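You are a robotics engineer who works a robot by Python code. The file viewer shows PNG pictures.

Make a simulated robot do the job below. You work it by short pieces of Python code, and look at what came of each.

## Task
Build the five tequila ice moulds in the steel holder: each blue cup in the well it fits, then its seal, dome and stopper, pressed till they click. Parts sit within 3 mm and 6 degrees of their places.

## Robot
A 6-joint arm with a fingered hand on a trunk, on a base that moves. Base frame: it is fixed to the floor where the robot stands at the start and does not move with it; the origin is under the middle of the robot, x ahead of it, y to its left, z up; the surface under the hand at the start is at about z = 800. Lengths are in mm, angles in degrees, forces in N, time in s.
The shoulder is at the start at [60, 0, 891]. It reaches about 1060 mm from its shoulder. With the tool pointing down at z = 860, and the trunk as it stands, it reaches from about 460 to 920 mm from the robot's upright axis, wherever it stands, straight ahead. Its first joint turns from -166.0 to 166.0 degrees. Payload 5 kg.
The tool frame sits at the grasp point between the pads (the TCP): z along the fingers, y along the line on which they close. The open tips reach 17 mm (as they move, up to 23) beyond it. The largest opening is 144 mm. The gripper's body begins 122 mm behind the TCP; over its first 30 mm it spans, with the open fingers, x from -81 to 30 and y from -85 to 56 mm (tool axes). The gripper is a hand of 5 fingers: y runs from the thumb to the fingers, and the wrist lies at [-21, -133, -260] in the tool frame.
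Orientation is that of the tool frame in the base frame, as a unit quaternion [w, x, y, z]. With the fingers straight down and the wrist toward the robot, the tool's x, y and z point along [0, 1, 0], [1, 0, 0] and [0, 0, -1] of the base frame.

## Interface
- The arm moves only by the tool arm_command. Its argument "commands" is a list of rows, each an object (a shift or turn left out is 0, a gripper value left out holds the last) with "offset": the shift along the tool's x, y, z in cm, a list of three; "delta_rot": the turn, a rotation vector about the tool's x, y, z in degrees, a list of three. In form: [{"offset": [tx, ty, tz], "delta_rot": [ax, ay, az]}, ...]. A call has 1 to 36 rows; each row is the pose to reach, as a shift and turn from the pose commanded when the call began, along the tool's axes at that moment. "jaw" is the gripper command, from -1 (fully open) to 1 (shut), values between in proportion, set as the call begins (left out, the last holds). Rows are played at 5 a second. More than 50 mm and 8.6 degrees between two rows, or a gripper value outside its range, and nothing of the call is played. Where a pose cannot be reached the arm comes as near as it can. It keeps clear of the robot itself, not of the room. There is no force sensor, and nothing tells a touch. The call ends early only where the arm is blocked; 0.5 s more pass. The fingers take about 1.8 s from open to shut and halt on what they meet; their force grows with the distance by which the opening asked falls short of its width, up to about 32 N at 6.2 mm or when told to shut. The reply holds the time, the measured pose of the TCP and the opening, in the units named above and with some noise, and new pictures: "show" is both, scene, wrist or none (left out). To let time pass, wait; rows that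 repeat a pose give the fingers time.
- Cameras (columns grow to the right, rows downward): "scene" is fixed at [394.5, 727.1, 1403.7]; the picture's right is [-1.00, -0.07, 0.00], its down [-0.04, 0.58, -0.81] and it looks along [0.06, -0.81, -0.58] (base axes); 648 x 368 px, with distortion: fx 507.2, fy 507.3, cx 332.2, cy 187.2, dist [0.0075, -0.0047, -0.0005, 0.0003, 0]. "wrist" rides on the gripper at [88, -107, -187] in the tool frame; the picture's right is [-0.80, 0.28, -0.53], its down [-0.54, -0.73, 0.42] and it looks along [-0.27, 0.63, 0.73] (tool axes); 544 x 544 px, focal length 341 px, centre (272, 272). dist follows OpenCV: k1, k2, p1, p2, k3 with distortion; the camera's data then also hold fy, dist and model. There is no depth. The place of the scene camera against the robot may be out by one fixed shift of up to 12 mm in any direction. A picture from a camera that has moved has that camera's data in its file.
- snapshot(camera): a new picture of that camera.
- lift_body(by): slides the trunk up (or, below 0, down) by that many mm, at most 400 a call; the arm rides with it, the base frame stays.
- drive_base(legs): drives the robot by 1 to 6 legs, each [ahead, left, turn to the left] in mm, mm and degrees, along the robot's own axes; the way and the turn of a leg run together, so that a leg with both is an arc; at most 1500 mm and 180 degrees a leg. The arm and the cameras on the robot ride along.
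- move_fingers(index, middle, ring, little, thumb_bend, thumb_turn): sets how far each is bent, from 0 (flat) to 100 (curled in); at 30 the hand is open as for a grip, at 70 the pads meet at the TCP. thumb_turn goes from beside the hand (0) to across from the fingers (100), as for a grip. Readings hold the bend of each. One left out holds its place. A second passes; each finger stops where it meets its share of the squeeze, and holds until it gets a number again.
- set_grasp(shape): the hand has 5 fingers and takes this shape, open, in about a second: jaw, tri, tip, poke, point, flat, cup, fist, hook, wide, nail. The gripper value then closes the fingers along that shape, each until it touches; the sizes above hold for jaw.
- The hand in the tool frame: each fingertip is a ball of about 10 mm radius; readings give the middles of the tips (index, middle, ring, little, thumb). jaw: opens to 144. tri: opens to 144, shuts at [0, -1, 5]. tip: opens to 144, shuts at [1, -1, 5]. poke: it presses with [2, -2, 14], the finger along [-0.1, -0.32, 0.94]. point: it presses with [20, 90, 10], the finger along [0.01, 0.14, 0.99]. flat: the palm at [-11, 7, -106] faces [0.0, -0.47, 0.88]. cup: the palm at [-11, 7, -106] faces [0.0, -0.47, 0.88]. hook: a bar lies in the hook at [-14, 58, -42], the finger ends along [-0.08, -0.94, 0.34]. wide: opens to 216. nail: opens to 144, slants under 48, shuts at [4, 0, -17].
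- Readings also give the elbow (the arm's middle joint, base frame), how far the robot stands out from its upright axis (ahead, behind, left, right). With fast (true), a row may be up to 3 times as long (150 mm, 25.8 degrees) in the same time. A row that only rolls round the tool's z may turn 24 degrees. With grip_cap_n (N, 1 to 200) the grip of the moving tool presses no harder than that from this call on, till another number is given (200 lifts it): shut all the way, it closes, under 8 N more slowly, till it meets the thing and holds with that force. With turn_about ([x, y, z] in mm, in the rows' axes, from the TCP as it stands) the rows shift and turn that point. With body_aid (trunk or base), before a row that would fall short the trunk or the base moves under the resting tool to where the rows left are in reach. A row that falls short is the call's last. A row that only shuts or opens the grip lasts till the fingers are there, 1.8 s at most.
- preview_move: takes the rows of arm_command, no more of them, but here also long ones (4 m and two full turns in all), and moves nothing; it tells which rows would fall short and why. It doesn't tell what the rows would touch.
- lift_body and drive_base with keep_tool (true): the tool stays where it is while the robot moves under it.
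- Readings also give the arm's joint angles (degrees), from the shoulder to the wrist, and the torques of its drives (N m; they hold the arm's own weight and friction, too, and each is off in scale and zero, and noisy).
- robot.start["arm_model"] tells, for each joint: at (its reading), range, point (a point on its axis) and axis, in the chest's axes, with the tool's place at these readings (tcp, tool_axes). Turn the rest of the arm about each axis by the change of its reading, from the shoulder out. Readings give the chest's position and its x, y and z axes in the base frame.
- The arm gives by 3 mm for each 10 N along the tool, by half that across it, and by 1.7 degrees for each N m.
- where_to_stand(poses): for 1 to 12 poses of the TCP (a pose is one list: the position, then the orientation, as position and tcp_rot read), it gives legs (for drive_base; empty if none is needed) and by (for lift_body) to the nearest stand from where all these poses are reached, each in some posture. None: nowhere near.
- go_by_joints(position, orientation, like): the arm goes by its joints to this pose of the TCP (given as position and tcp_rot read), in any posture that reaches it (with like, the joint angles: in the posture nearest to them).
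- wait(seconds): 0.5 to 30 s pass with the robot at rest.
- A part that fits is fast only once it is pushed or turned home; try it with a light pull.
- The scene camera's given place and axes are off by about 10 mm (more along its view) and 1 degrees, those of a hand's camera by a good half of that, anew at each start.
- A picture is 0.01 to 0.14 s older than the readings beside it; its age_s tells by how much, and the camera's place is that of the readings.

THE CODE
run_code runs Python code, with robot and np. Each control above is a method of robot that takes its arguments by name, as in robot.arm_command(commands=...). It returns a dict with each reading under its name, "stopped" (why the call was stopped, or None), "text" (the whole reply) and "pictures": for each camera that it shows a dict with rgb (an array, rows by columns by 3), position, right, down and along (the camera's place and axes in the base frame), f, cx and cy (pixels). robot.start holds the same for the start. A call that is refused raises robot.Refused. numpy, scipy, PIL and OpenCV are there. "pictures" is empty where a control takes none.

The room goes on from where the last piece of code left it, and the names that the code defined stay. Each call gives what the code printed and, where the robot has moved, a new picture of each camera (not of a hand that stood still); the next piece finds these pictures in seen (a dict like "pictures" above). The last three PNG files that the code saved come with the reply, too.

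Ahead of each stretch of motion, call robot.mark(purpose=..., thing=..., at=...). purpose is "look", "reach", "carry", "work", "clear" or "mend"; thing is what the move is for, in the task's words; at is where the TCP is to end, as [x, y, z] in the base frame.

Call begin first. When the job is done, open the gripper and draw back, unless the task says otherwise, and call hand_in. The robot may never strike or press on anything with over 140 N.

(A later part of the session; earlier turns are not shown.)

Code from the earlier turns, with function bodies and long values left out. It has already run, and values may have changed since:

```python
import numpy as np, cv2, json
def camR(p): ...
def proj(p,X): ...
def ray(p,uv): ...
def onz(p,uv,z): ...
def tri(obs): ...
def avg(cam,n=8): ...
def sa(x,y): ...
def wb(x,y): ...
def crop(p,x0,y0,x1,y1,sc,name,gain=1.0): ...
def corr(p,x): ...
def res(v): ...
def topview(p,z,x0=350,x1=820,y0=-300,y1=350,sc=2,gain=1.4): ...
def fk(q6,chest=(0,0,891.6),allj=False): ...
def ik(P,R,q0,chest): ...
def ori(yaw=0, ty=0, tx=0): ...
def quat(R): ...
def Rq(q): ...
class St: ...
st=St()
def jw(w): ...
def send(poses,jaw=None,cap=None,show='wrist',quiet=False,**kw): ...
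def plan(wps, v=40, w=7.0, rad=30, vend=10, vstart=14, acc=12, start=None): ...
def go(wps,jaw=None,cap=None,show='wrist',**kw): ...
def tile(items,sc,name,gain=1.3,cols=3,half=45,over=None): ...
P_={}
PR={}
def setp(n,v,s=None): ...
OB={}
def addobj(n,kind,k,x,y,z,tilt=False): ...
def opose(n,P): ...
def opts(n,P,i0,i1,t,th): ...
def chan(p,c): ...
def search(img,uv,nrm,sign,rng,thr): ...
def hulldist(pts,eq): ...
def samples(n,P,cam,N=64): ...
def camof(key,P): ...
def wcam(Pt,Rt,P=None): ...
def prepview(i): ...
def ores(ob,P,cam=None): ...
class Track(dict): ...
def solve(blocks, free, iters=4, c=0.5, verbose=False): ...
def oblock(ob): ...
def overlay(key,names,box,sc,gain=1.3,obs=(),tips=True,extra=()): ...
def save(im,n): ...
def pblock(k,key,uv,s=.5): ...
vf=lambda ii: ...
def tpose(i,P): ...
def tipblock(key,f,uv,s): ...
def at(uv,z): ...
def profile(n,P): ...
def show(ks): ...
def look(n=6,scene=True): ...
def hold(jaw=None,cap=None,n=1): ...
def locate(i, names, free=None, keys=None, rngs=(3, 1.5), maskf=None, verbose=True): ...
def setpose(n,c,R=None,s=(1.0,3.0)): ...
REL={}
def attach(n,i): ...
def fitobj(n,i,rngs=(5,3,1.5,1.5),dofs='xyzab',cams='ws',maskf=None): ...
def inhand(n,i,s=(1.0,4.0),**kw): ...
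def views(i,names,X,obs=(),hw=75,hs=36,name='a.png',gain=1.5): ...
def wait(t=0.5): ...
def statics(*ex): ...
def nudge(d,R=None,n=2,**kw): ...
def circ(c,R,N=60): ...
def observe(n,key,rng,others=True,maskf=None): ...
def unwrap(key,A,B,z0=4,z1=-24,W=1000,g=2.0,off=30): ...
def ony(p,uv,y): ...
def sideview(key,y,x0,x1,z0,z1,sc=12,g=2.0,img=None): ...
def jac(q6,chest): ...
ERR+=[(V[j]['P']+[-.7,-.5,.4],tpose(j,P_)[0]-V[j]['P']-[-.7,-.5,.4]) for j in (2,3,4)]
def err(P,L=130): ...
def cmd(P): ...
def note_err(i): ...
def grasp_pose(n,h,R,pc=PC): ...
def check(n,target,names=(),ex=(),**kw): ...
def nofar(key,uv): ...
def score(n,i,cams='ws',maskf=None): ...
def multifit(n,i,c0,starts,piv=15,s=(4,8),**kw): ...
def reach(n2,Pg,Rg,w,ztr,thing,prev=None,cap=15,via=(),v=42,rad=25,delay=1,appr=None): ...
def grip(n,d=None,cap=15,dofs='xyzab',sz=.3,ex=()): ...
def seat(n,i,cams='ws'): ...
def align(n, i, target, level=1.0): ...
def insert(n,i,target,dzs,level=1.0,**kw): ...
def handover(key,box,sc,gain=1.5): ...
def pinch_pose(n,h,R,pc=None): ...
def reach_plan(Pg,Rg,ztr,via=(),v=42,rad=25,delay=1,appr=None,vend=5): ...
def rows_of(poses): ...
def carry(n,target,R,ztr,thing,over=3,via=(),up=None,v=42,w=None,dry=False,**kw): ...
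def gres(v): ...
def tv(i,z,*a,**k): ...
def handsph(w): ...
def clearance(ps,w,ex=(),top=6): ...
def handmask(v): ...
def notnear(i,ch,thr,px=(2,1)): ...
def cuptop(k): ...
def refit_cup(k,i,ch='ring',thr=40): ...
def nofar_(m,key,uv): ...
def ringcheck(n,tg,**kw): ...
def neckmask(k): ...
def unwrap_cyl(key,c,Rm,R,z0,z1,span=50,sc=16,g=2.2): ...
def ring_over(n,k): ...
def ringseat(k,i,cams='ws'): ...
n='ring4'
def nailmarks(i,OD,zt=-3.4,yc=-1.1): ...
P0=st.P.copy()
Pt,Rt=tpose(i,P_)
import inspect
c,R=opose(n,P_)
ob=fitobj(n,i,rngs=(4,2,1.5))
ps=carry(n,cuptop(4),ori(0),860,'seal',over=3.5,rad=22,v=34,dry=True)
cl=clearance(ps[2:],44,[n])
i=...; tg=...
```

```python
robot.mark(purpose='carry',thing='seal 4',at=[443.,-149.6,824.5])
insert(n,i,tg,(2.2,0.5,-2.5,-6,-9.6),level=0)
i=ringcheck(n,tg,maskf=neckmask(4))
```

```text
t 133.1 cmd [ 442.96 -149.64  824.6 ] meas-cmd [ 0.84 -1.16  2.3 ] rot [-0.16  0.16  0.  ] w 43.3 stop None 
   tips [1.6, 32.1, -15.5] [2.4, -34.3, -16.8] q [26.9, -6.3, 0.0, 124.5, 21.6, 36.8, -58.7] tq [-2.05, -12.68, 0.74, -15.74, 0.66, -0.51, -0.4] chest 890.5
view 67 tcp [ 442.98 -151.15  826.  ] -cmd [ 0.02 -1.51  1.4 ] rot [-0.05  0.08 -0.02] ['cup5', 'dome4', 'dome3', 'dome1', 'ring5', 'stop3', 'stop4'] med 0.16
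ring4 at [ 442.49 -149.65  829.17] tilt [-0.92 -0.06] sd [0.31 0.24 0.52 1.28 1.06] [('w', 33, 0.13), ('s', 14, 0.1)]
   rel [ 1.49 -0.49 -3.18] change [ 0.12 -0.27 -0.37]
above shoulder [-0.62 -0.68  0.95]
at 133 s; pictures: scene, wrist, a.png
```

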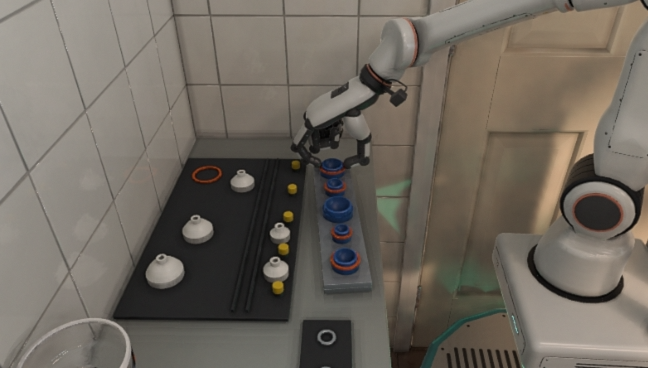

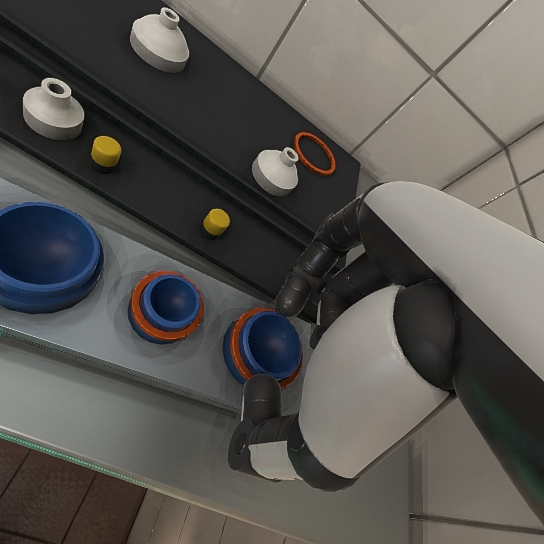

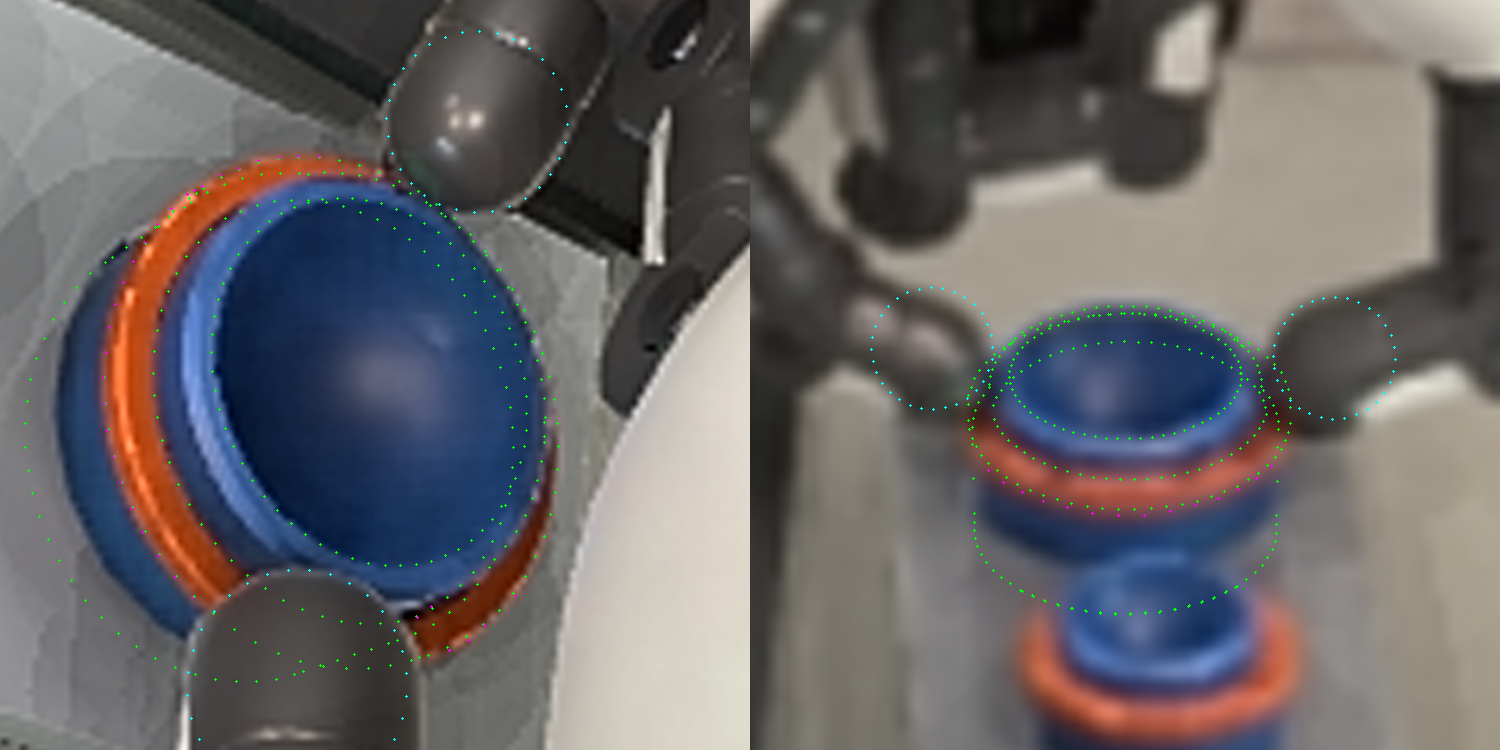

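```python
OB['ring4']['placed']=True
print({m:(OB[m].get('hide'),OB[m].get('placed')) for m in OB if OB[m].get('hide') or OB[m].get('placed')})
print(opose('ring5',P_)[0], ERR[-8:])
c5=opose('ring5',P_)[0]
for yaw in (-45,-50,-55,-60,-65,-70,-75,-80):
  for ty in (0,8):
    R=ori(yaw,ty); Pg=c5-R@np.array([1.4,-1.0,-3.0])
    a=clearance([(Pg,R)],49,['ring5'],top=3); 
    S=handsph(49); 
    print(yaw,ty,a, '| tip model 56:',clearance([(Pg,R)],56,['ring5'],top=2), ik(Pg,R,np.array(st.last['joint angles']),np.array(st.last['chest position'])) if ty==0 else '')
print(handsph(49).round(0))
```

```text
{'cup3': (True, None), 'cup1': (True, None), 'cup2': (True, None), 'ring3': (True, True), 'ring1': (True, None), 'ring2': (True, None), 'ring4': (None, True), 'well3': (True, None), 'well1': (True, None), 'well5': (True, None), 'well2': (True, None), 'well4': (True, None)}
[ 707.76 -138.79  805.44] [(array([406.32, 124.5 , 846.21]), array([-1.78, -1.75, -0.14])), (array([609.6, 198.2, 880. ]), array([-0.57, -0.23, -0.2 ])), (array([619.4, 198.5, 845. ]), array([ 0.21, -0.14, -0.88])), (array([406.97, 124.7 , 836.28]), array([-0.7 , -0.44, -0.67])), (array([416.24,  55.22, 838.03]), array([-1.19, -1.68,  0.72])), (array([435.87, -81.27, 837.35]), array([-0.93, -0.95, -0.13])), (array([652.1 , -31.65, 828.03]), array([ 1.05, -0.9 , -0.06])), (array([ 444.58, -148.85,  837.32]), array([ 0.36, -0.7 ,  0.87]))]
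Traceback (most recent call last):
  File "code83", line 10, in <module>
    print(yaw,ty,a, '| tip model 56:',clearance([(Pg,R)],56,['ring5'],top=2), ik(Pg,R,np.array(st.last['joint angles']),np.array(st.last['chest position'])) if ty==0 else '')
                                                                              ~~^^^^^^^^^^^^^^^^^^^^^^^^^^^^^^^^^^^^^^^^^^^^^^^^^^^^^^^^^^^^^^^^^^^^^^^^^^^^
  File "code4", line 21, in ik
    o=least_squares(f,np.clip(q0,J_rg[act,0]+.1,J_rg[act,1]-.1),bounds=(J_rg[act,0],J_rg[act,1]),max_nfev=60)
                      ~~~~~~~^^^^^^^^^^^^^^^^^^^^^^^^^^^^^^^^^^
ValueError: operands could not be broadcast together with shapes (7,) (6,) (6,)
at 133 s; pictures: none, as the robot has not moved
```

```python
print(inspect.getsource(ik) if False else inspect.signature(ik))
q6=np.delete(np.array(st.last['joint angles']),2)
for yaw in (-45,-50,-55,-60,-65,-70,-75,-80):
  for ty in (0,8):
    R=ori(yaw,ty); Pg=c5-R@np.array([1.4,-1.0,-3.0])
    a=clearance([(Pg,R)],49,['ring5'],top=3); 
    print(yaw,ty,a, '| tip model 56:',clearance([(Pg,R)],56,['ring5'],top=2), ik(Pg,R,q6,np.array(st.last['chest position'])) if ty==0 else '')
print(handsph(49).round(0))
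```

```text
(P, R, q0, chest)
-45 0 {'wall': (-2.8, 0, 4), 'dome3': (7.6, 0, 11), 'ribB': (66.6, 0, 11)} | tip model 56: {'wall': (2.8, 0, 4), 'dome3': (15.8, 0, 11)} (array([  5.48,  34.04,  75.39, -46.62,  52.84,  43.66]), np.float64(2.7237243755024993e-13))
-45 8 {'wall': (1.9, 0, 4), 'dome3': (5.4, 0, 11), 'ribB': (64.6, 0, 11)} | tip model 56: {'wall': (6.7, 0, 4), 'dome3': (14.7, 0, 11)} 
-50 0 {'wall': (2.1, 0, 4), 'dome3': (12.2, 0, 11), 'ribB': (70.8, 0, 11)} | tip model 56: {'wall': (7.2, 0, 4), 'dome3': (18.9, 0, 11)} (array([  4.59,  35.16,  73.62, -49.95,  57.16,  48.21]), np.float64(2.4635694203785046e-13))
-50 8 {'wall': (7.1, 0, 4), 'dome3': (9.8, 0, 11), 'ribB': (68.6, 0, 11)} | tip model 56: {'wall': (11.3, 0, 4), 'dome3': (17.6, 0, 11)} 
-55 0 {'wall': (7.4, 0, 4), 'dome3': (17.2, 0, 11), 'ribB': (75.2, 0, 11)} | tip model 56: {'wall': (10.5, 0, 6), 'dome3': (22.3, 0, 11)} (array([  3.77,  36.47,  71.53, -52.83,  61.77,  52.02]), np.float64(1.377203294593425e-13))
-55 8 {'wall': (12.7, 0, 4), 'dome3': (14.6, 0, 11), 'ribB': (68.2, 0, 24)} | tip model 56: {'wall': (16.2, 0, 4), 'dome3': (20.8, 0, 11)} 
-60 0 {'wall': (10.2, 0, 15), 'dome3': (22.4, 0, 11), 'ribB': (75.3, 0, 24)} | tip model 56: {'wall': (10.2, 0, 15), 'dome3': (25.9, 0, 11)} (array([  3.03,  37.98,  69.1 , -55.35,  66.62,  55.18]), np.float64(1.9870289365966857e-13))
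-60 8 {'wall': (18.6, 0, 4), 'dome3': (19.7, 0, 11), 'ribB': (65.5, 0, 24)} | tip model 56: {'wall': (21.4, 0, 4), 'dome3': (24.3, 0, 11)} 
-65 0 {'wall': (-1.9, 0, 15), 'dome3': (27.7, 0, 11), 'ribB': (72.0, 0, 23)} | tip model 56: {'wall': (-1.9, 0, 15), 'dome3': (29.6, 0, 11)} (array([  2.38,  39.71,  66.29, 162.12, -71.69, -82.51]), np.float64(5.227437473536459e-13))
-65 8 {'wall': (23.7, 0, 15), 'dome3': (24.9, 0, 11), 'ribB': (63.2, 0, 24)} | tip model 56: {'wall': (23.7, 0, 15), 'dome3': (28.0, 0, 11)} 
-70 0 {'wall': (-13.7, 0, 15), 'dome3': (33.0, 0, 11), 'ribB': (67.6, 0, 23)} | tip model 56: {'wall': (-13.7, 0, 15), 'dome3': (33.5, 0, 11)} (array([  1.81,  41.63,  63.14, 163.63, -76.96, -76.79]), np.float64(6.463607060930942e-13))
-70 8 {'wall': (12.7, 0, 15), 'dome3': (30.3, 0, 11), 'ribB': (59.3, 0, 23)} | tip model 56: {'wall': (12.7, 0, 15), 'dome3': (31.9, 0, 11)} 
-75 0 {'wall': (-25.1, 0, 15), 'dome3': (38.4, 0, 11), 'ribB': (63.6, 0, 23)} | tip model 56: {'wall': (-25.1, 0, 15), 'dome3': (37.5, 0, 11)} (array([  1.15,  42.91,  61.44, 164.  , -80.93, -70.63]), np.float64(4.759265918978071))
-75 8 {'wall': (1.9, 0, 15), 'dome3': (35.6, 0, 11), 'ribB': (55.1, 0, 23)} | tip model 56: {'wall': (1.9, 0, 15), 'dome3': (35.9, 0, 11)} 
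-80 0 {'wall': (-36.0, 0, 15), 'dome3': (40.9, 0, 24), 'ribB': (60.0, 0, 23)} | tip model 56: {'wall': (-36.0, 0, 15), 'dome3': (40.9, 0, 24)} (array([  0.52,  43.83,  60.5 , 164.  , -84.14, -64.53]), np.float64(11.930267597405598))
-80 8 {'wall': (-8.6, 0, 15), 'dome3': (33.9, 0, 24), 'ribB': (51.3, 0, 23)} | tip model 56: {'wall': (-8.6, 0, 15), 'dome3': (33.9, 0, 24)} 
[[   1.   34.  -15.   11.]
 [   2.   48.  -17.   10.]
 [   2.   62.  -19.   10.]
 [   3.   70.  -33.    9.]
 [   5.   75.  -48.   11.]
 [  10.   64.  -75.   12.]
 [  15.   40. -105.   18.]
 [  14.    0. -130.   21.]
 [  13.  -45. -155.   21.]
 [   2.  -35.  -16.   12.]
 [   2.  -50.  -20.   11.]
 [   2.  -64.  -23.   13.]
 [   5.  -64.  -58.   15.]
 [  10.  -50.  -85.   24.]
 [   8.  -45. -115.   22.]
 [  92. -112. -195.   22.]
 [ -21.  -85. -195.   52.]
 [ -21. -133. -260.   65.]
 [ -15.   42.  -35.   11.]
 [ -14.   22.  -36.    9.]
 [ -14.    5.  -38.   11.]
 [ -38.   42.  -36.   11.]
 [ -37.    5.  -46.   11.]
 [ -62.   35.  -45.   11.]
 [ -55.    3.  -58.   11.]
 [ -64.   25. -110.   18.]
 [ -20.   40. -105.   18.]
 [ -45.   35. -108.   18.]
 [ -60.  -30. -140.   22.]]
at 133 s; pictures: none, as the robot has not moved
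```

```python
n='ring5'
R=ori(-57,4); Pg=cmd(c5+[0,0,8]-R@np.array([1.8,-1.0,2.6]))
print(Pg)
ps=reach_plan(Pg,R,862,via=[(np.array([655,-140,862.]),ori(-53,4))],v=36,rad=22,delay=2)
print(len(ps),clearance(ps[3:],49,['ring5']),clearance(ps[3:],56,['ring5']))
print(np.array([p for p,_ in ps]).round(0))
pv=robot.preview_move(commands=rows_of(ps)); print(pv['text'][:400])
```

```text
[ 706.47 -139.44  816.34]
17 {'wall': (13.1, 13, 4), 'cup4': (18.7, 0, 9), 'ring4': (22.1, 0, 9), 'dome3': (23.9, 13, 11), 'holder': (36.9, 0, 9), 'stop5': (37.4, 0, 2)} {'dome3': (3.7, 8, 10), 'cup4': (3.9, 2, 10), 'ring4': (4.3, 0, 9), 'holder': (13.6, 0, 1), 'wall': (16.8, 11, 4), 'stop5': (17.7, 2, 1)}
[[ 443. -150.  825.]
 [ 443. -150.  825.]
 [ 443. -150.  832.]
 [ 444. -150.  850.]
 [ 458. -149.  862.]
 [ 484. -148.  862.]
 [ 510. -147.  862.]
 [ 536. -145.  862.]
 [ 562. -144.  862.]
 [ 589. -143.  862.]
 [ 615. -142.  862.]
 [ 641. -141.  862.]
 [ 671. -140.  862.]
 [ 700. -140.  858.]
 [ 706. -139.  837.]
 [ 706. -139.  821.]
 [ 706. -139.  816.]]
every row is in reach
fingertips at the last pose, as now bent (base frame): [[725.0, -166.0, 833.0], [690.0, -146.0, 895.0], [668.0, -157.0, 905.0], [653.0, -165.0, 911.0], [689.0, -111.0, 834.0]]
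at 133 s; pictures: scene, wrist
```

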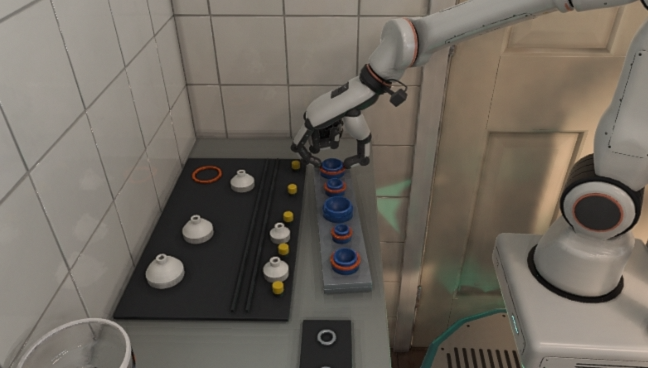

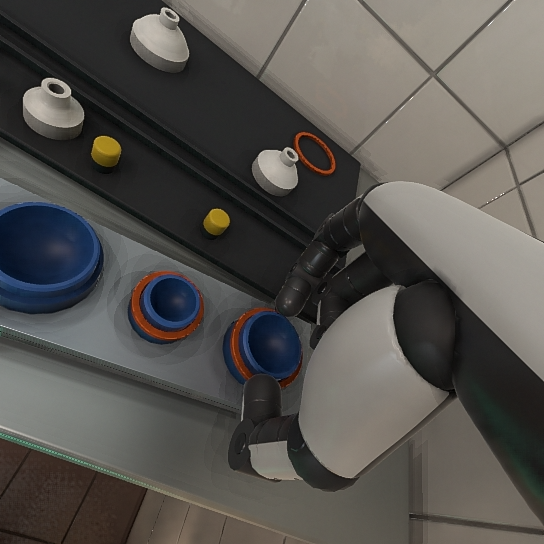

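```python
ps=reach_plan(Pg,R,867,via=[(np.array([655,-140,867.]),ori(-53,4))],v=36,rad=22,delay=2)
robot.mark(purpose='reach',thing='seal 5',at=[float(x) for x in Pg])
send(ps,jaw=jw(54),cap=5)
OB['ring4']['hide']=True; OB['cup4']['hide']=True
i=look(12); locate(i,statics(n)); note_err(i)
c,_=opose(n,P_); setpose(n,c,None,(1.0,.3)); PR[n+'.z']=(805.45,.2); ob=fitobj(n,i,rngs=(4,2,1.5))
Pt,Rt=tpose(i,P_); print('ring in tool',Rt.T@(opose(n,P_)[0]-Pt))
views(i,[n],opose(n,P_)[0],ob,hw=80,hs=36)
```

```text
t 137.6 cmd [ 706.47 -139.44  816.34] meas-cmd [ 1.23 -0.26  0.56] rot [0.09 0.08 0.39] w 54.3 stop None 
   tips [0.3, 37.5, -10.5] [1.1, -39.4, -12.5] q [4.6, 33.6, 0.0, 74.1, -50.6, 59.1, 55.0] tq [-2.08, -32.04, 0.42, -18.54, -1.85, -0.85, -0.39] chest 891.4
view 68 tcp [ 708.01 -140.52  816.36] -cmd [ 1.54 -1.08  0.03] rot [0.11 0.06 0.37] ['dome3'] med 0.14
ring5 at [ 706.86 -138.58  805.5 ] tilt [-0.05 -0.11] sd [0.07 0.13 0.18 0.22 0.27] [('w', 94, 0.12)]
ring in tool [-0.65 -2.23 10.85]
at 138 s; pictures: scene, wrist, a.png
```

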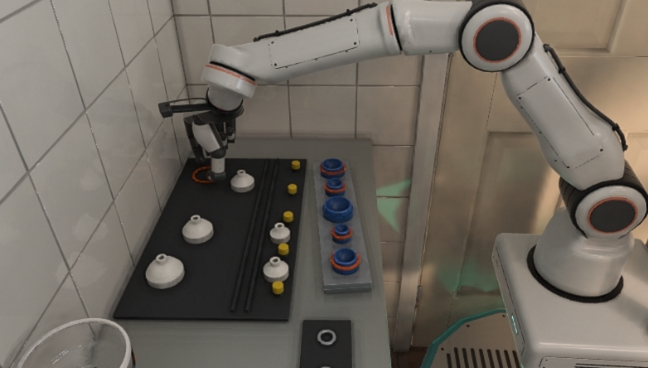

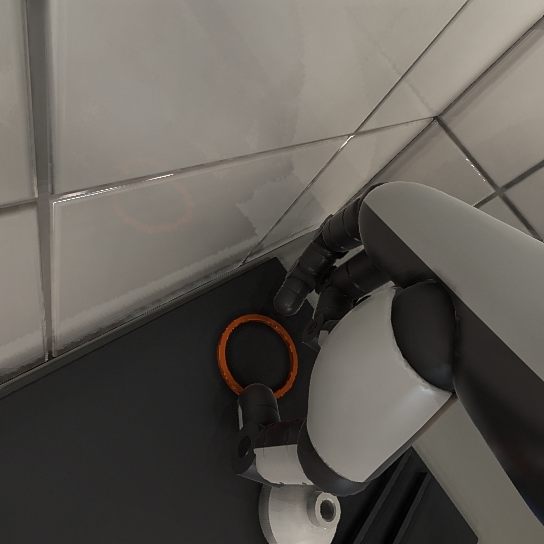

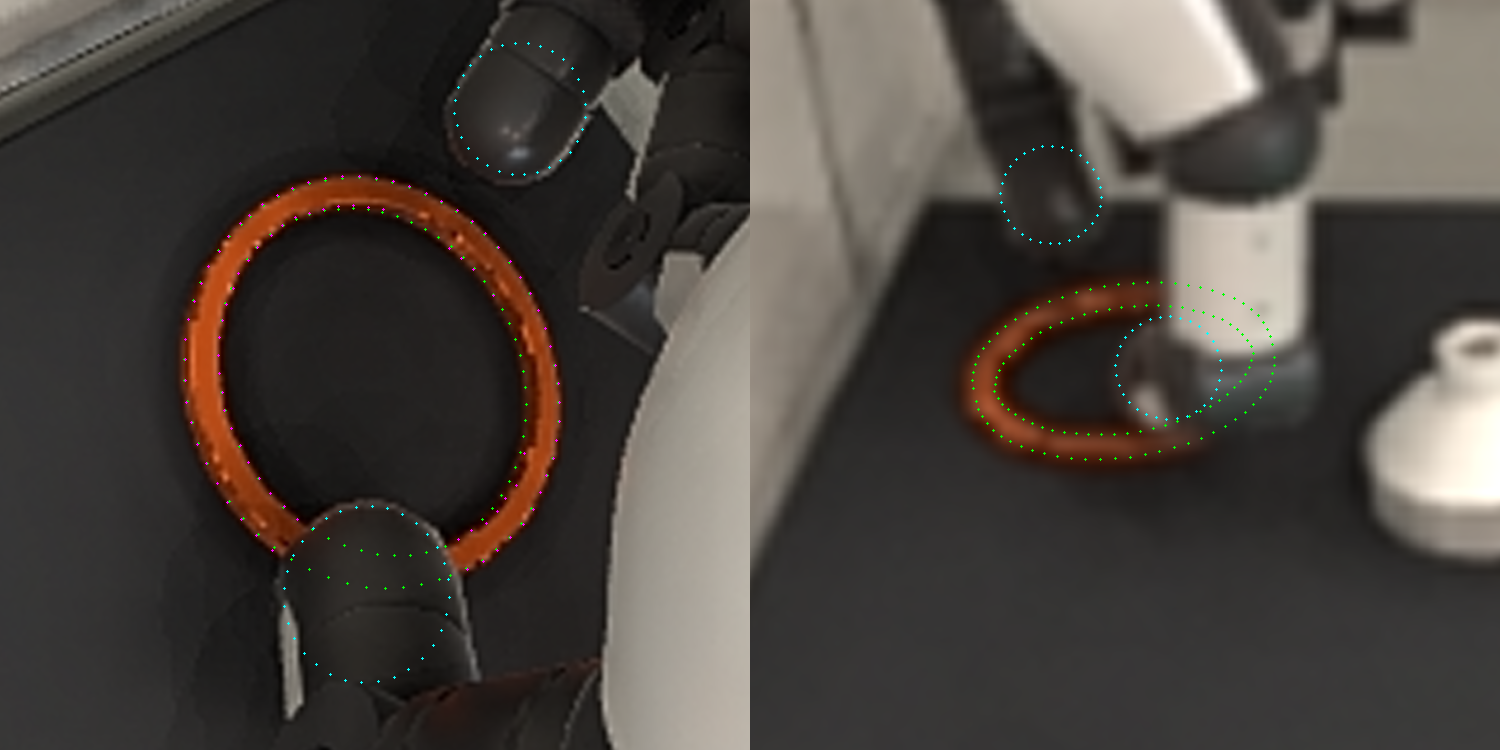

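```python
Pn=opose(n,P_)[0]-Rt@np.array([1.4,-1.1,-1.5]); d=Pn-Pt; print(d)
P0=st.P.copy()
robot.mark(purpose='reach',thing='seal 5',at=[float(x) for x in P0+d])
send([(P0+[d[0],d[1],-3],st.R),(P0+[d[0],d[1],-8],st.R),(P0+d,st.R)])
i=look(12); locate(i,statics(n))
c,_=opose(n,P_); setpose(n,c,None,(1.0,1.5)); PR[n+'.z']=(805.45,.2); ob=fitobj(n,i,rngs=(4,2,1.5))
Pt,Rt=tpose(i,P_); print('ring in tool',Rt.T@(opose(n,P_)[0]-Pt))
views(i,[n],opose(n,P_)[0],ob,hw=80,hs=36)
```

```text
[ -1.62   0.31 -12.46]
t 138.3 cmd [ 704.85 -139.13  803.88] meas-cmd [1.25 0.33 4.02] rot [0.09 0.08 0.39] w 53.7 stop None 
   tips [0.2, 37.0, -10.9] [-0.3, -39.3, -12.5] q [4.6, 33.6, 0.0, 75.4, -50.8, 57.7, 56.4] tq [-1.19, -25.92, 0.96, -14.35, -1.28, -0.8, -0.39] chest 891.5
view 69 tcp [ 706.28 -140.07  808.  ] -cmd [ 1.43 -0.94  4.12] rot [ 0.13 -0.03  0.35] ['dome3'] med 0.22
ring5 at [ 707.02 -138.68  805.56] tilt [-0.18 -0.18] sd [0.07 0.14 0.18 0.31 0.51] [('w', 91, 0.16), ('s', 14, 0.16)]
ring in tool [ 1.21 -0.75  2.53]
at 138 s; pictures: scene, wrist, a.png
```

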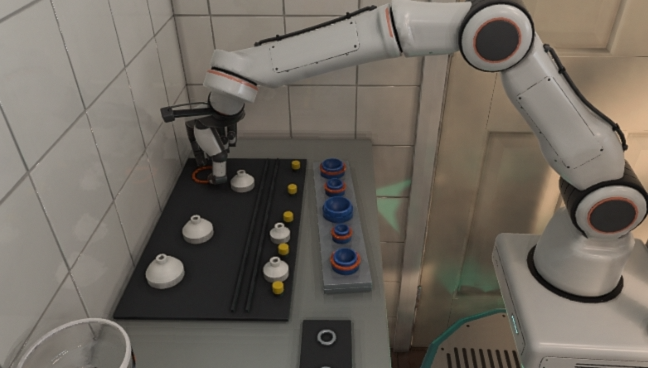

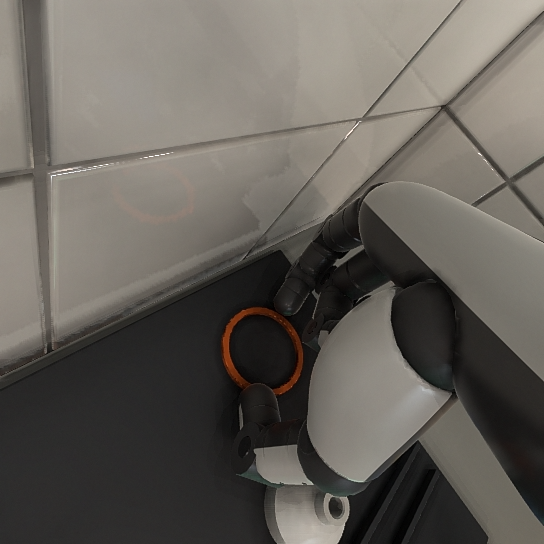

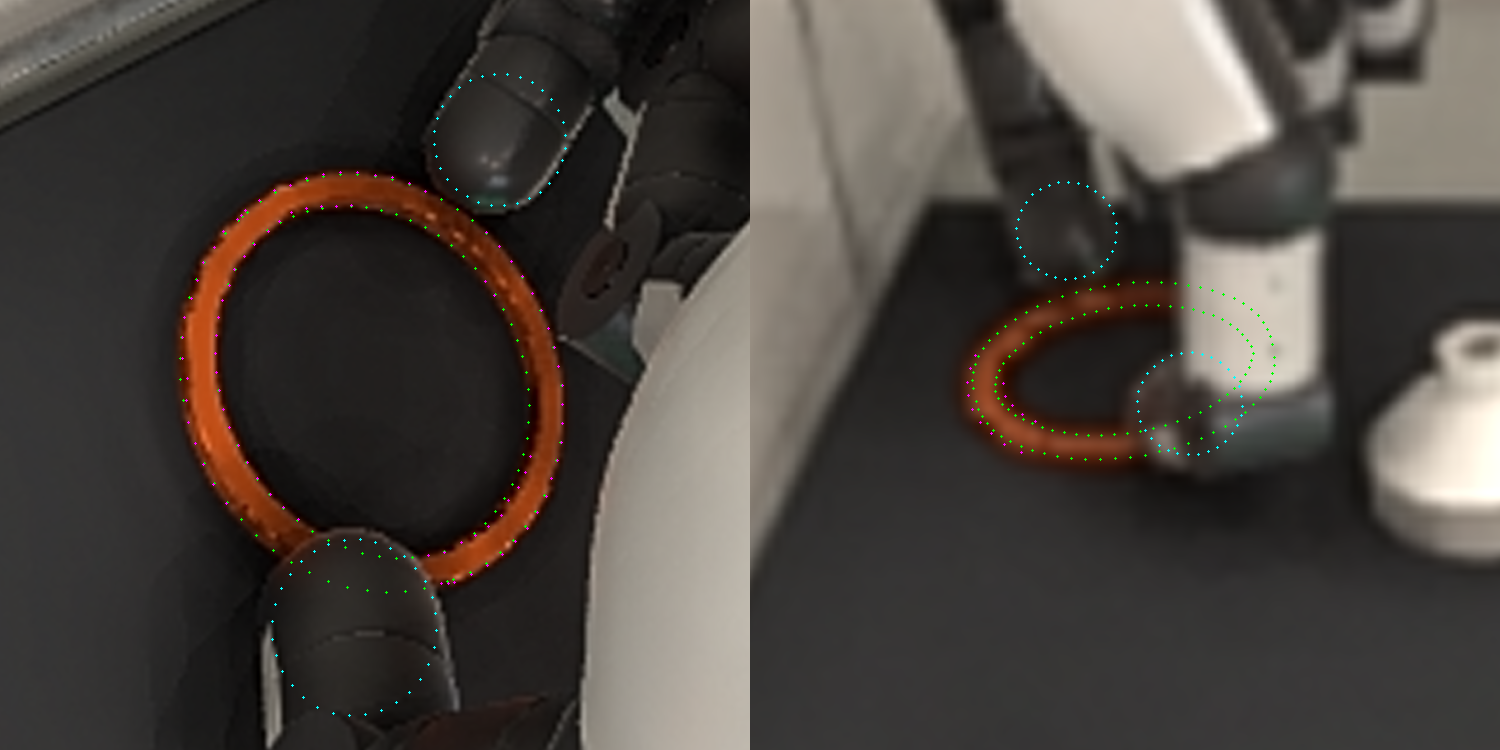

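```python
hold(jaw=1,cap=5)
i=look(12); locate(i,statics(n))
c,R=opose(n,P_); setpose(n,c,R,(1.5,3)); ob=fitobj(n,i,rngs=(4,2,1.5)); attach(n,i); print('rel',REL[n][0], tpose(i,P_)[0])
views(i,[n],opose(n,P_)[0],ob,hw=80,hs=36)
```

```text
t 139.0 cmd [ 704.85 -139.13  803.88] meas-cmd [ 0.75 -0.77  1.42] rot [-0.02  0.05  0.39] w 50.7 stop None 
   tips [1.6, 34.0, -13.4] [1.6, -35.9, -15.0] q [4.6, 33.7, 0.0, 75.6, -50.9, 57.5, 56.8] tq [-1.67, -29.21, 0.08, -16.16, -1.46, -0.43, -0.45] chest 891.3
view 70 tcp [ 706.34 -140.5   804.68] -cmd [ 1.49 -1.37  0.81] rot [ 0.   -0.07  0.4 ] ['dome3'] med 0.14
ring5 at [ 707.47 -138.43  806.09] tilt [ 0.22 -0.4 ] sd [0.07 0.29 0.44 0.41 0.55] [('w', 82, 0.12), ('s', 13, 0.18)]
rel [ 2.18 -1.1  -1.26] [ 706.34 -140.5   804.68]
at 139 s; pictures: scene, wrist, a.png
```

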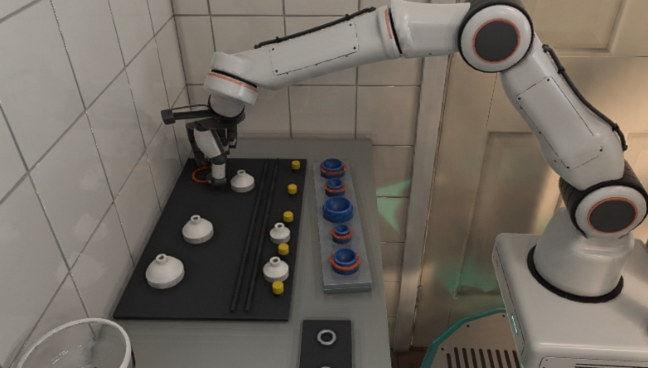

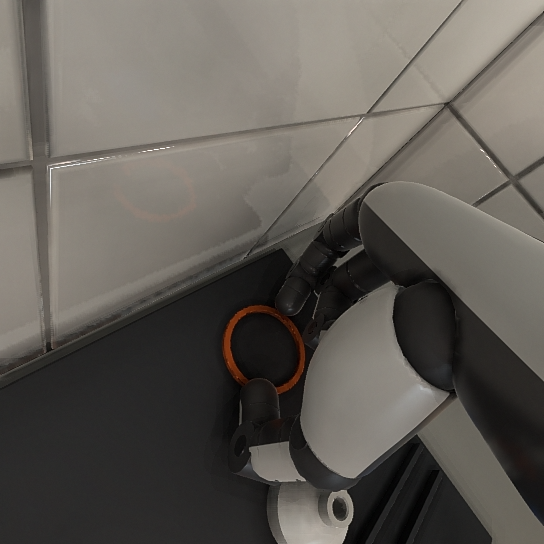

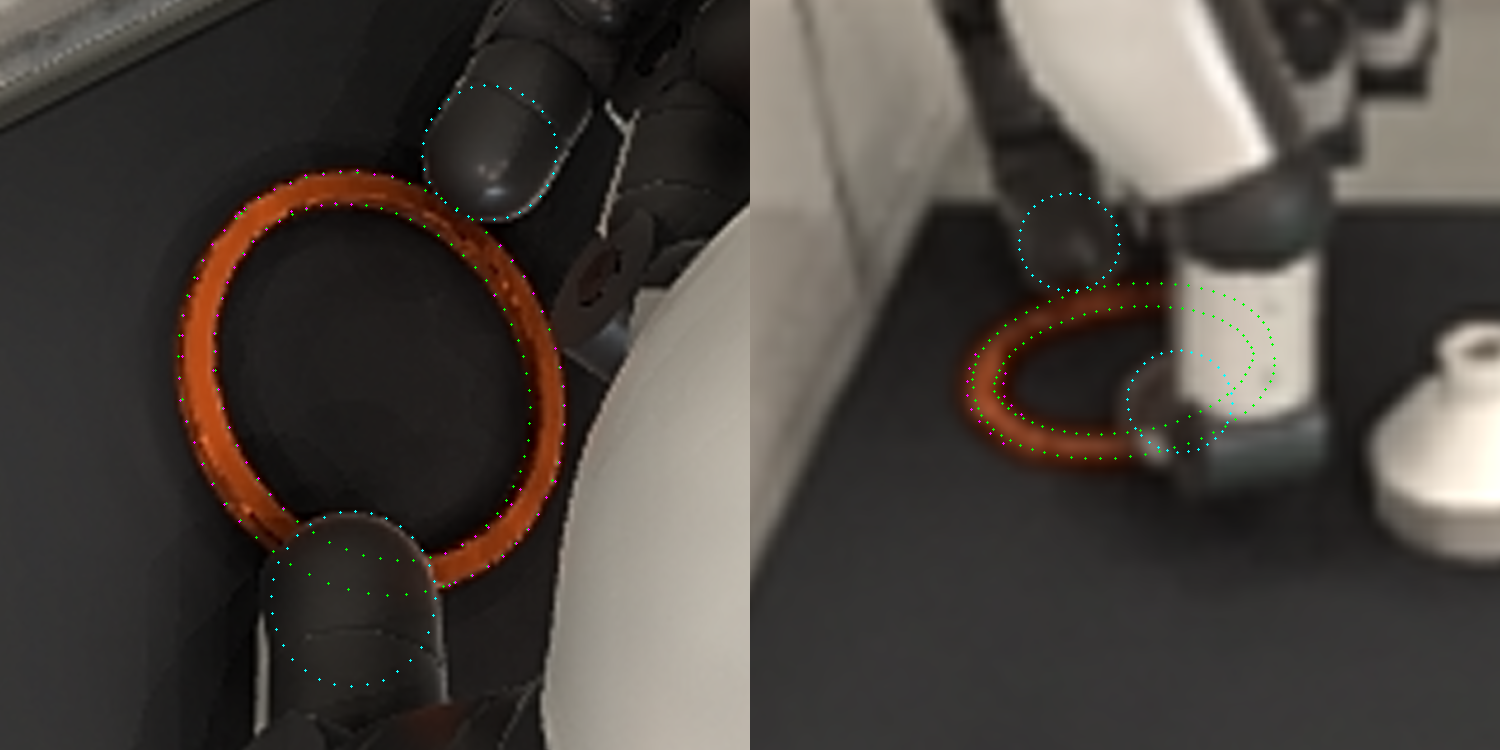

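```python
ps=carry(n,cuptop(5),ori(-12,4),864,'seal 5',over=3.5,rad=22,v=34,dry=True,w=49)
print(np.array([p for p,_ in ps]).round(0))
cl=clearance(ps,49,[n])
if min(v[0] for v in cl.values())>2:
    carry(n,cuptop(5),ori(-12,4),864,'seal 5',over=3.5,rad=22,v=34,w=49)
    i,tg=ring_over(n,5)
```

```text
15 {'cup5': (7.3, 14, 9), 'wall': (14.7, 0, 4), 'dome3': (19.9, 0, 11), 'holder': (26.9, 14, 9), 'cup2': (27.7, 14, 21), 'ring2': (30.8, 14, 21)}
[[ 705. -139.  811.]
 [ 705. -139.  830.]
 [ 701. -138.  857.]
 [ 679. -127.  864.]
 [ 650. -114.  864.]
 [ 620. -101.  864.]
 [ 591.  -88.  864.]
 [ 562.  -75.  864.]
 [ 533.  -62.  864.]
 [ 504.  -48.  864.]
 [ 474.  -35.  864.]
 [ 445.  -22.  864.]
 [ 427.  -14.  858.]
 [ 426.  -13.  844.]
 [ 426.  -13.  840.]]
15 {'cup5': (7.3, 14, 9), 'wall': (14.7, 0, 4), 'dome3': (19.9, 0, 11), 'holder': (26.9, 14, 9), 'cup2': (27.7, 14, 21), 'ring2': (30.8, 14, 21)}
t 142.4 cmd [425.86 -13.31 840.  ] meas-cmd [ 0.64 -0.39  0.3 ] rot [-0.08  0.1  -0.02] w 50.4 stop None 
   tips [1.6, 34.0, -13.4] [0.9, -35.9, -14.8] q [4.5, -17.7, 0.0, 133.2, -11.2, 31.8, 3.0] tq [-1.94, -9.42, 0.62, -18.36, -0.23, -1.57, -0.16] chest 890.9
view 71 tcp [425.34 -14.19 839.95] -cmd [-0.52 -0.88 -0.04] rot [-0.08  0.03  0.01] ['dome5', 'dome4', 'dome3', 'dome2', 'dome1', 'stop1', 'stop2', 'stop3'] med 0.13
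ring5 at [425.04 -12.01 840.14] tilt [-3.8   0.69] sd [0.14 0.15 0.28 0.33 0.43] [('w', 112, 0.17), ('s', 52, 0.18)]
   rel [ 2.07 -0.74 -0.05] change [-0.11  0.36  1.21]
cup5 at [423.81 -11.86 807.23] tilt [0. 0.] sd [0.11 0.1  0.1  0.01 0.01] [('w', 68, 0.29)]
to target [-1.27  0.1  -2.26]
at 142 s; pictures: scene, wrist, a.png
```

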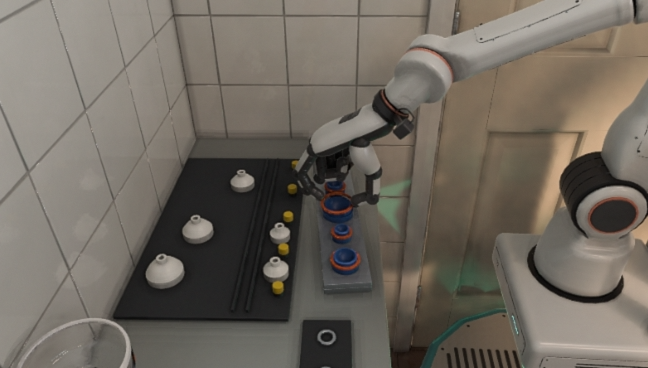

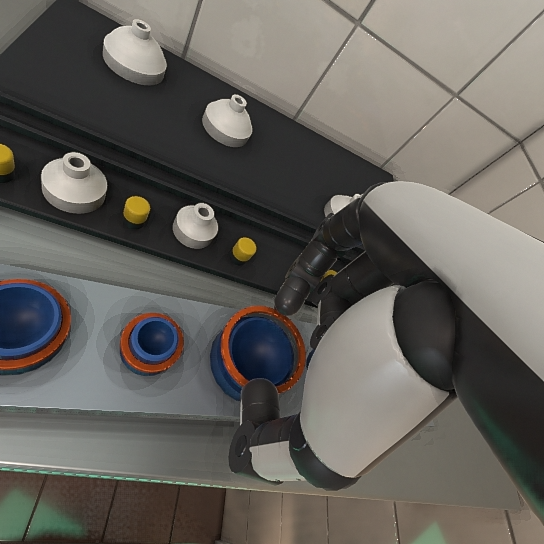

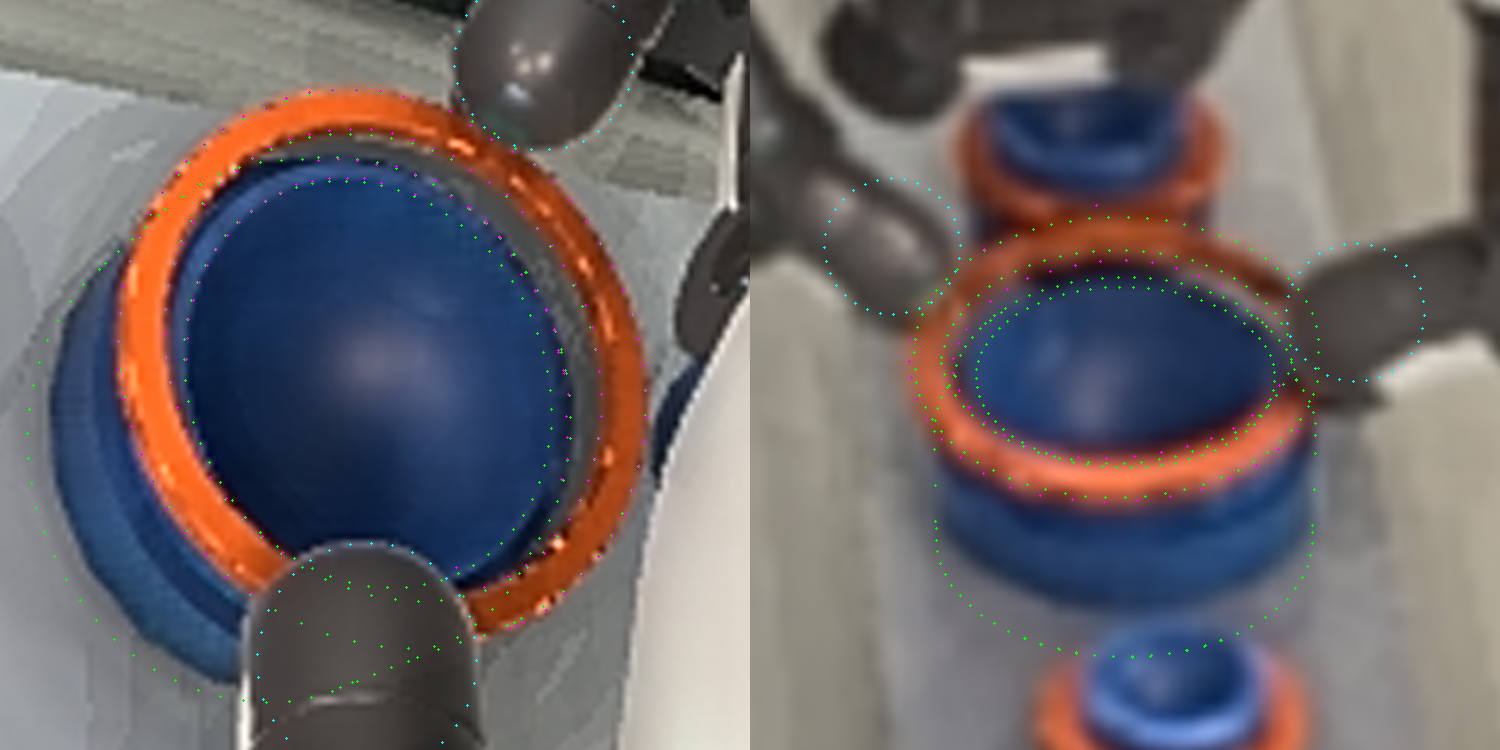

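```python
robot.mark(purpose='carry',thing='seal 5',at=[424.6,-13.2,828.])
insert(n,i,tg,(2.0,0.5,-2.5,-6,-9.6),level=0)
i=ringcheck(n,tg,maskf=neckmask(5))
```

```text
t 143.7 cmd [424.59 -13.21 828.14] meas-cmd [-0.39  0.31  0.16] rot [-0.08  0.11 -0.1 ] w 50.4 stop None 
   tips [1.6, 34.0, -13.4] [0.9, -35.9, -14.8] q [4.4, -17.1, 0.0, 134.4, -10.9, 29.8, 3.9] tq [-2.19, -10.05, 0.6, -17.12, -0.05, -1.27, -0.31] chest 890.9
view 72 tcp [424.26 -13.84 828.77] -cmd [-0.34 -0.63  0.64] rot [-0.03  0.07 -0.07] ['dome5', 'dome4', 'dome3', 'dome2', 'dome1', 'stop1', 'stop2', 'stop3'] med 0.13
ring5 at [424.05 -11.59 829.43] tilt [-0.8   0.14] sd [0.29 0.21 0.79 1.64 0.81] [('w', 37, 0.15), ('s', 16, 0.04)]
   rel [ 2.2  -0.67 -0.51] change [ 0.12  0.07 -0.46]
above shoulder [0.28 0.32 1.2 ]
at 144 s; pictures: scene, wrist, a.png
```

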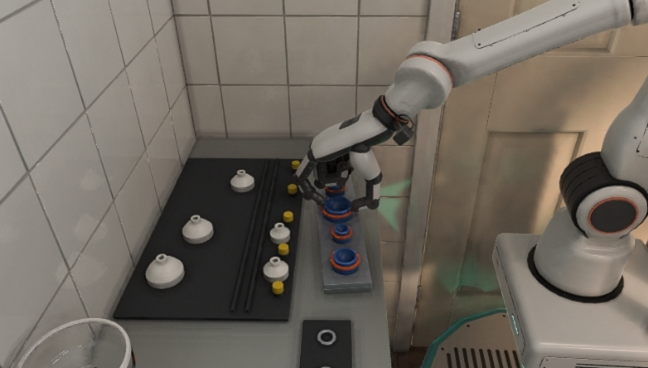

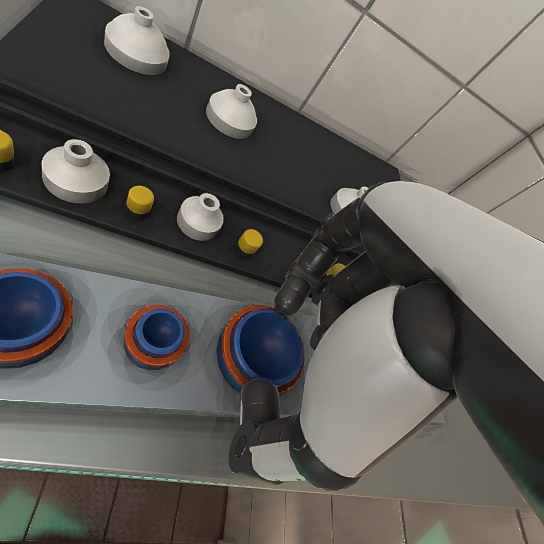

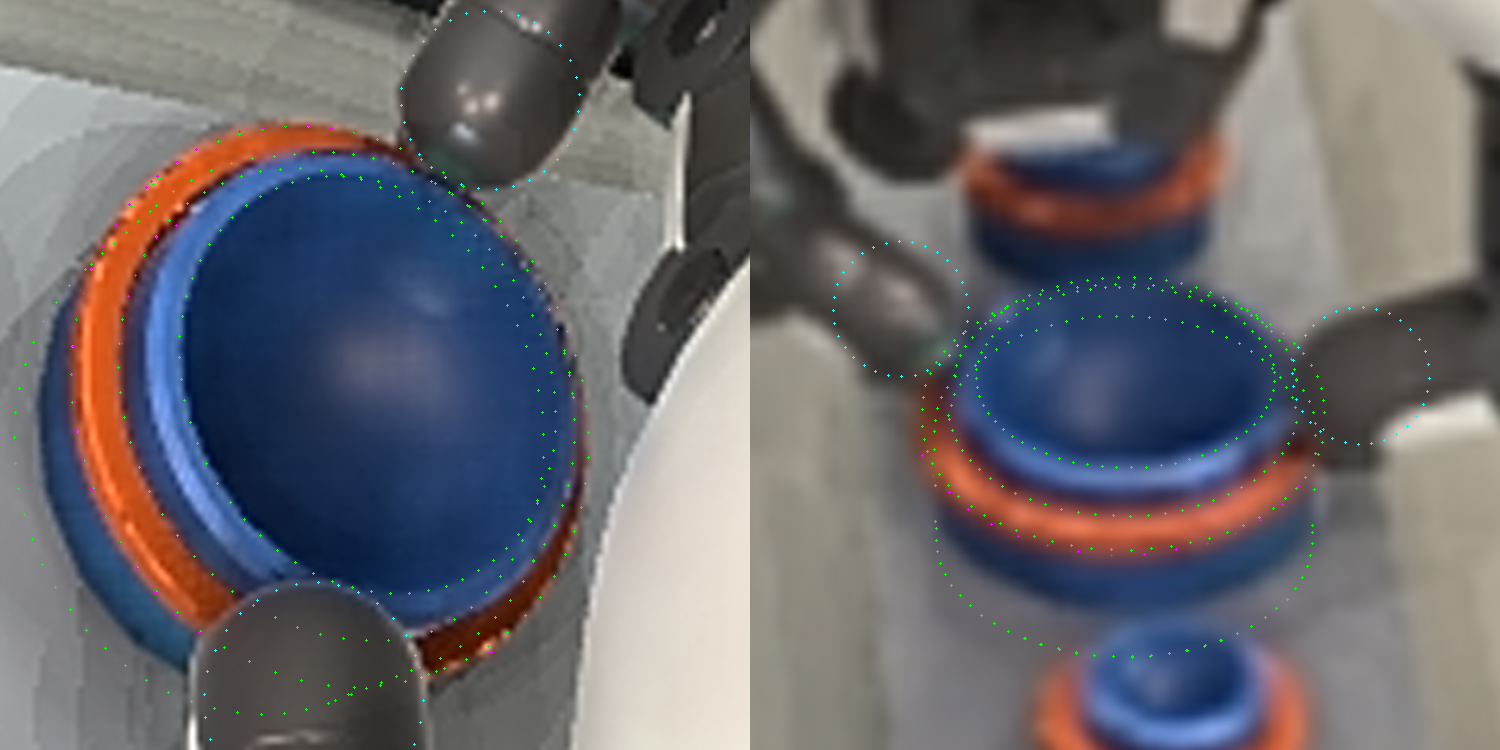

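```python
OB['ring5']['placed']=True
for k in range(1,6): print(k,opose('dome%d'%k,P_)[0],np.array(profile('dome%d'%k,P_)[0]).round(1).tolist())
print(profile('dome4',P_)[1:], profile('stop1',P_), profile('ring4',P_))
NAIL=np.array([1.7,-1.1,-3.4])
def domeH(k): return max(p[1] for p in profile('dome%s'%k,P_)[0])
n='dome4'; R=ori(-35); Pg=cmd(opose(n,P_)[0]+[0,0,domeH(4)-6.5]-R@NAIL); print(Pg)
ps=reach_plan(Pg,R,868,v=38,rad=22,delay=2)
print(len(ps),clearance(ps[3:],49,['ring5','cup5']),clearance(ps[3:],56,['ring5','cup5']))
print(np.array([p for p,_ in ps]).round(0))
```

```text
1 [523.2   50.06 805.44] [[17.3, 0.0], [17.3, 11.5], [14.7, 14.3], [8.2, 17.1], [8.2, 26.8], [4.3, 26.8]]
2 [516.4  140.4  805.44] [[20.3, 0.0], [20.3, 11.5], [16.8, 15.7], [8.2, 20.0], [8.2, 29.7], [4.3, 29.7]]
3 [ 623.64 -105.78  805.44] [[23.2, 0.0], [23.2, 11.5], [18.9, 17.3], [8.2, 23.1], [8.2, 32.9], [4.3, 32.9]]
4 [672.07  49.28 805.44] [[26.2, 0.0], [26.2, 11.5], [21.0, 18.8], [8.2, 26.1], [8.2, 35.9], [4.3, 35.9]]
5 [696.05 155.16 805.44] [[29.3, 0.0], [29.3, 11.5], [23.2, 20.4], [8.2, 29.2], [8.2, 38.9], [4.3, 38.9]]
([(0, 1), (1, 2), (2, 3), (3, 4)], [(5, 1, 'lum', None)]) ([(np.float64(8.370465101140832), np.float64(-11.288621881111828)), (np.float64(8.370465101140832), 0)], [(0, 1)], []) ([(np.float64(26.689428950893245), 0), (np.float64(26.689428950893245), np.float64(3.1996814841129426)), (np.float64(22.882165465883343), 0), (np.float64(22.882165465883343), np.float64(3.1996814841129426))], [(0, 1)], [])
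[671.41  47.73 831.38]
14 {'dome4': (14.6, 10, 9), 'wall': (16.0, 9, 4), 'dome1': (40.2, 4, 9), 'cup2': (41.5, 0, 21), 'holder': (41.6, 0, 9), 'ring2': (45.2, 0, 21)} {'dome4': (2.8, 10, 9), 'dome1': (17.9, 4, 10), 'holder': (18.1, 0, 10), 'wall': (22.6, 9, 4), 'stop3': (24.6, 2, 1), 'ring1': (32.3, 2, 10)}
[[425. -13. 828.]
 [425. -13. 828.]
 [425. -13. 836.]
 [425. -13. 855.]
 [443.  -9. 868.]
 [479.   0. 868.]
 [515.   9. 868.]
 [551.  18. 868.]
 [587.  27. 868.]
 [623.  36. 868.]
 [658.  44. 868.]
 [671.  48. 853.]
 [671.  48. 836.]
 [671.  48. 831.]]
at 144 s; pictures: none, as the robot has not moved
```

```python
robot.mark(purpose='reach',thing='dome 4',at=[float(x) for x in Pg])
send(ps,jaw=jw(55),cap=12)
OB['ring5']['hide']=True; OB['cup5']['hide']=True
def pre(n,h,pc):
    i=look(10); 
    try: locate(i,statics(n))
    except Exception as e: print('no statics',e)
    note_err(i)
    c,_=opose(n,P_); setpose(n,c,None,(1.0,.3)); PR[n+'.z']=(c[2],.2); ob=fitobj(n,i,rngs=(4,2,1.5))
    Pt,Rt=tpose(i,P_); d=opose(n,P_)[0]+[0,0,h]-Rt@pc-Pt; print('shift wanted',d,'tool',Rt.T@d)
    views(i,[n],opose(n,P_)[0]+[0,0,h*.6],ob,hw=80,hs=36,gain=1.1); return i,d
i,d=pre(n,domeH(4)-6.5,NAIL)
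```

```text
t 148.0 cmd [671.41  47.73 831.38] meas-cmd [ 0.79 -0.83  0.32] rot [0.05 0.15 0.28] w 55.0 stop None 
   tips [1.1, 37.2, -10.3] [-0.3, -39.0, -10.8] q [-10.3, 25.4, 0.0, 84.2, -49.8, 56.1, 48.8] tq [-1.93, -29.99, 0.33, -17.63, -1.54, -0.99, -0.3] chest 890.5
view 73 tcp [672.34  46.98 830.85] -cmd [ 0.93 -0.76 -0.53] rot [0.02 0.12 0.17] ['dome5', 'stop4', 'stop5'] med 0.11
dome4 at [671.98  49.42 805.48] tilt [-0.07 -0.11] sd [0.08 0.14 0.17 0.19 0.2 ] [('w', 120, 0.13), ('s', 71, 0.18)]
shift wanted [-0.44  0.43  0.6 ] tool [ 0.1 -0.6 -0.6]
at 148 s; pictures: scene, wrist, a.png
```

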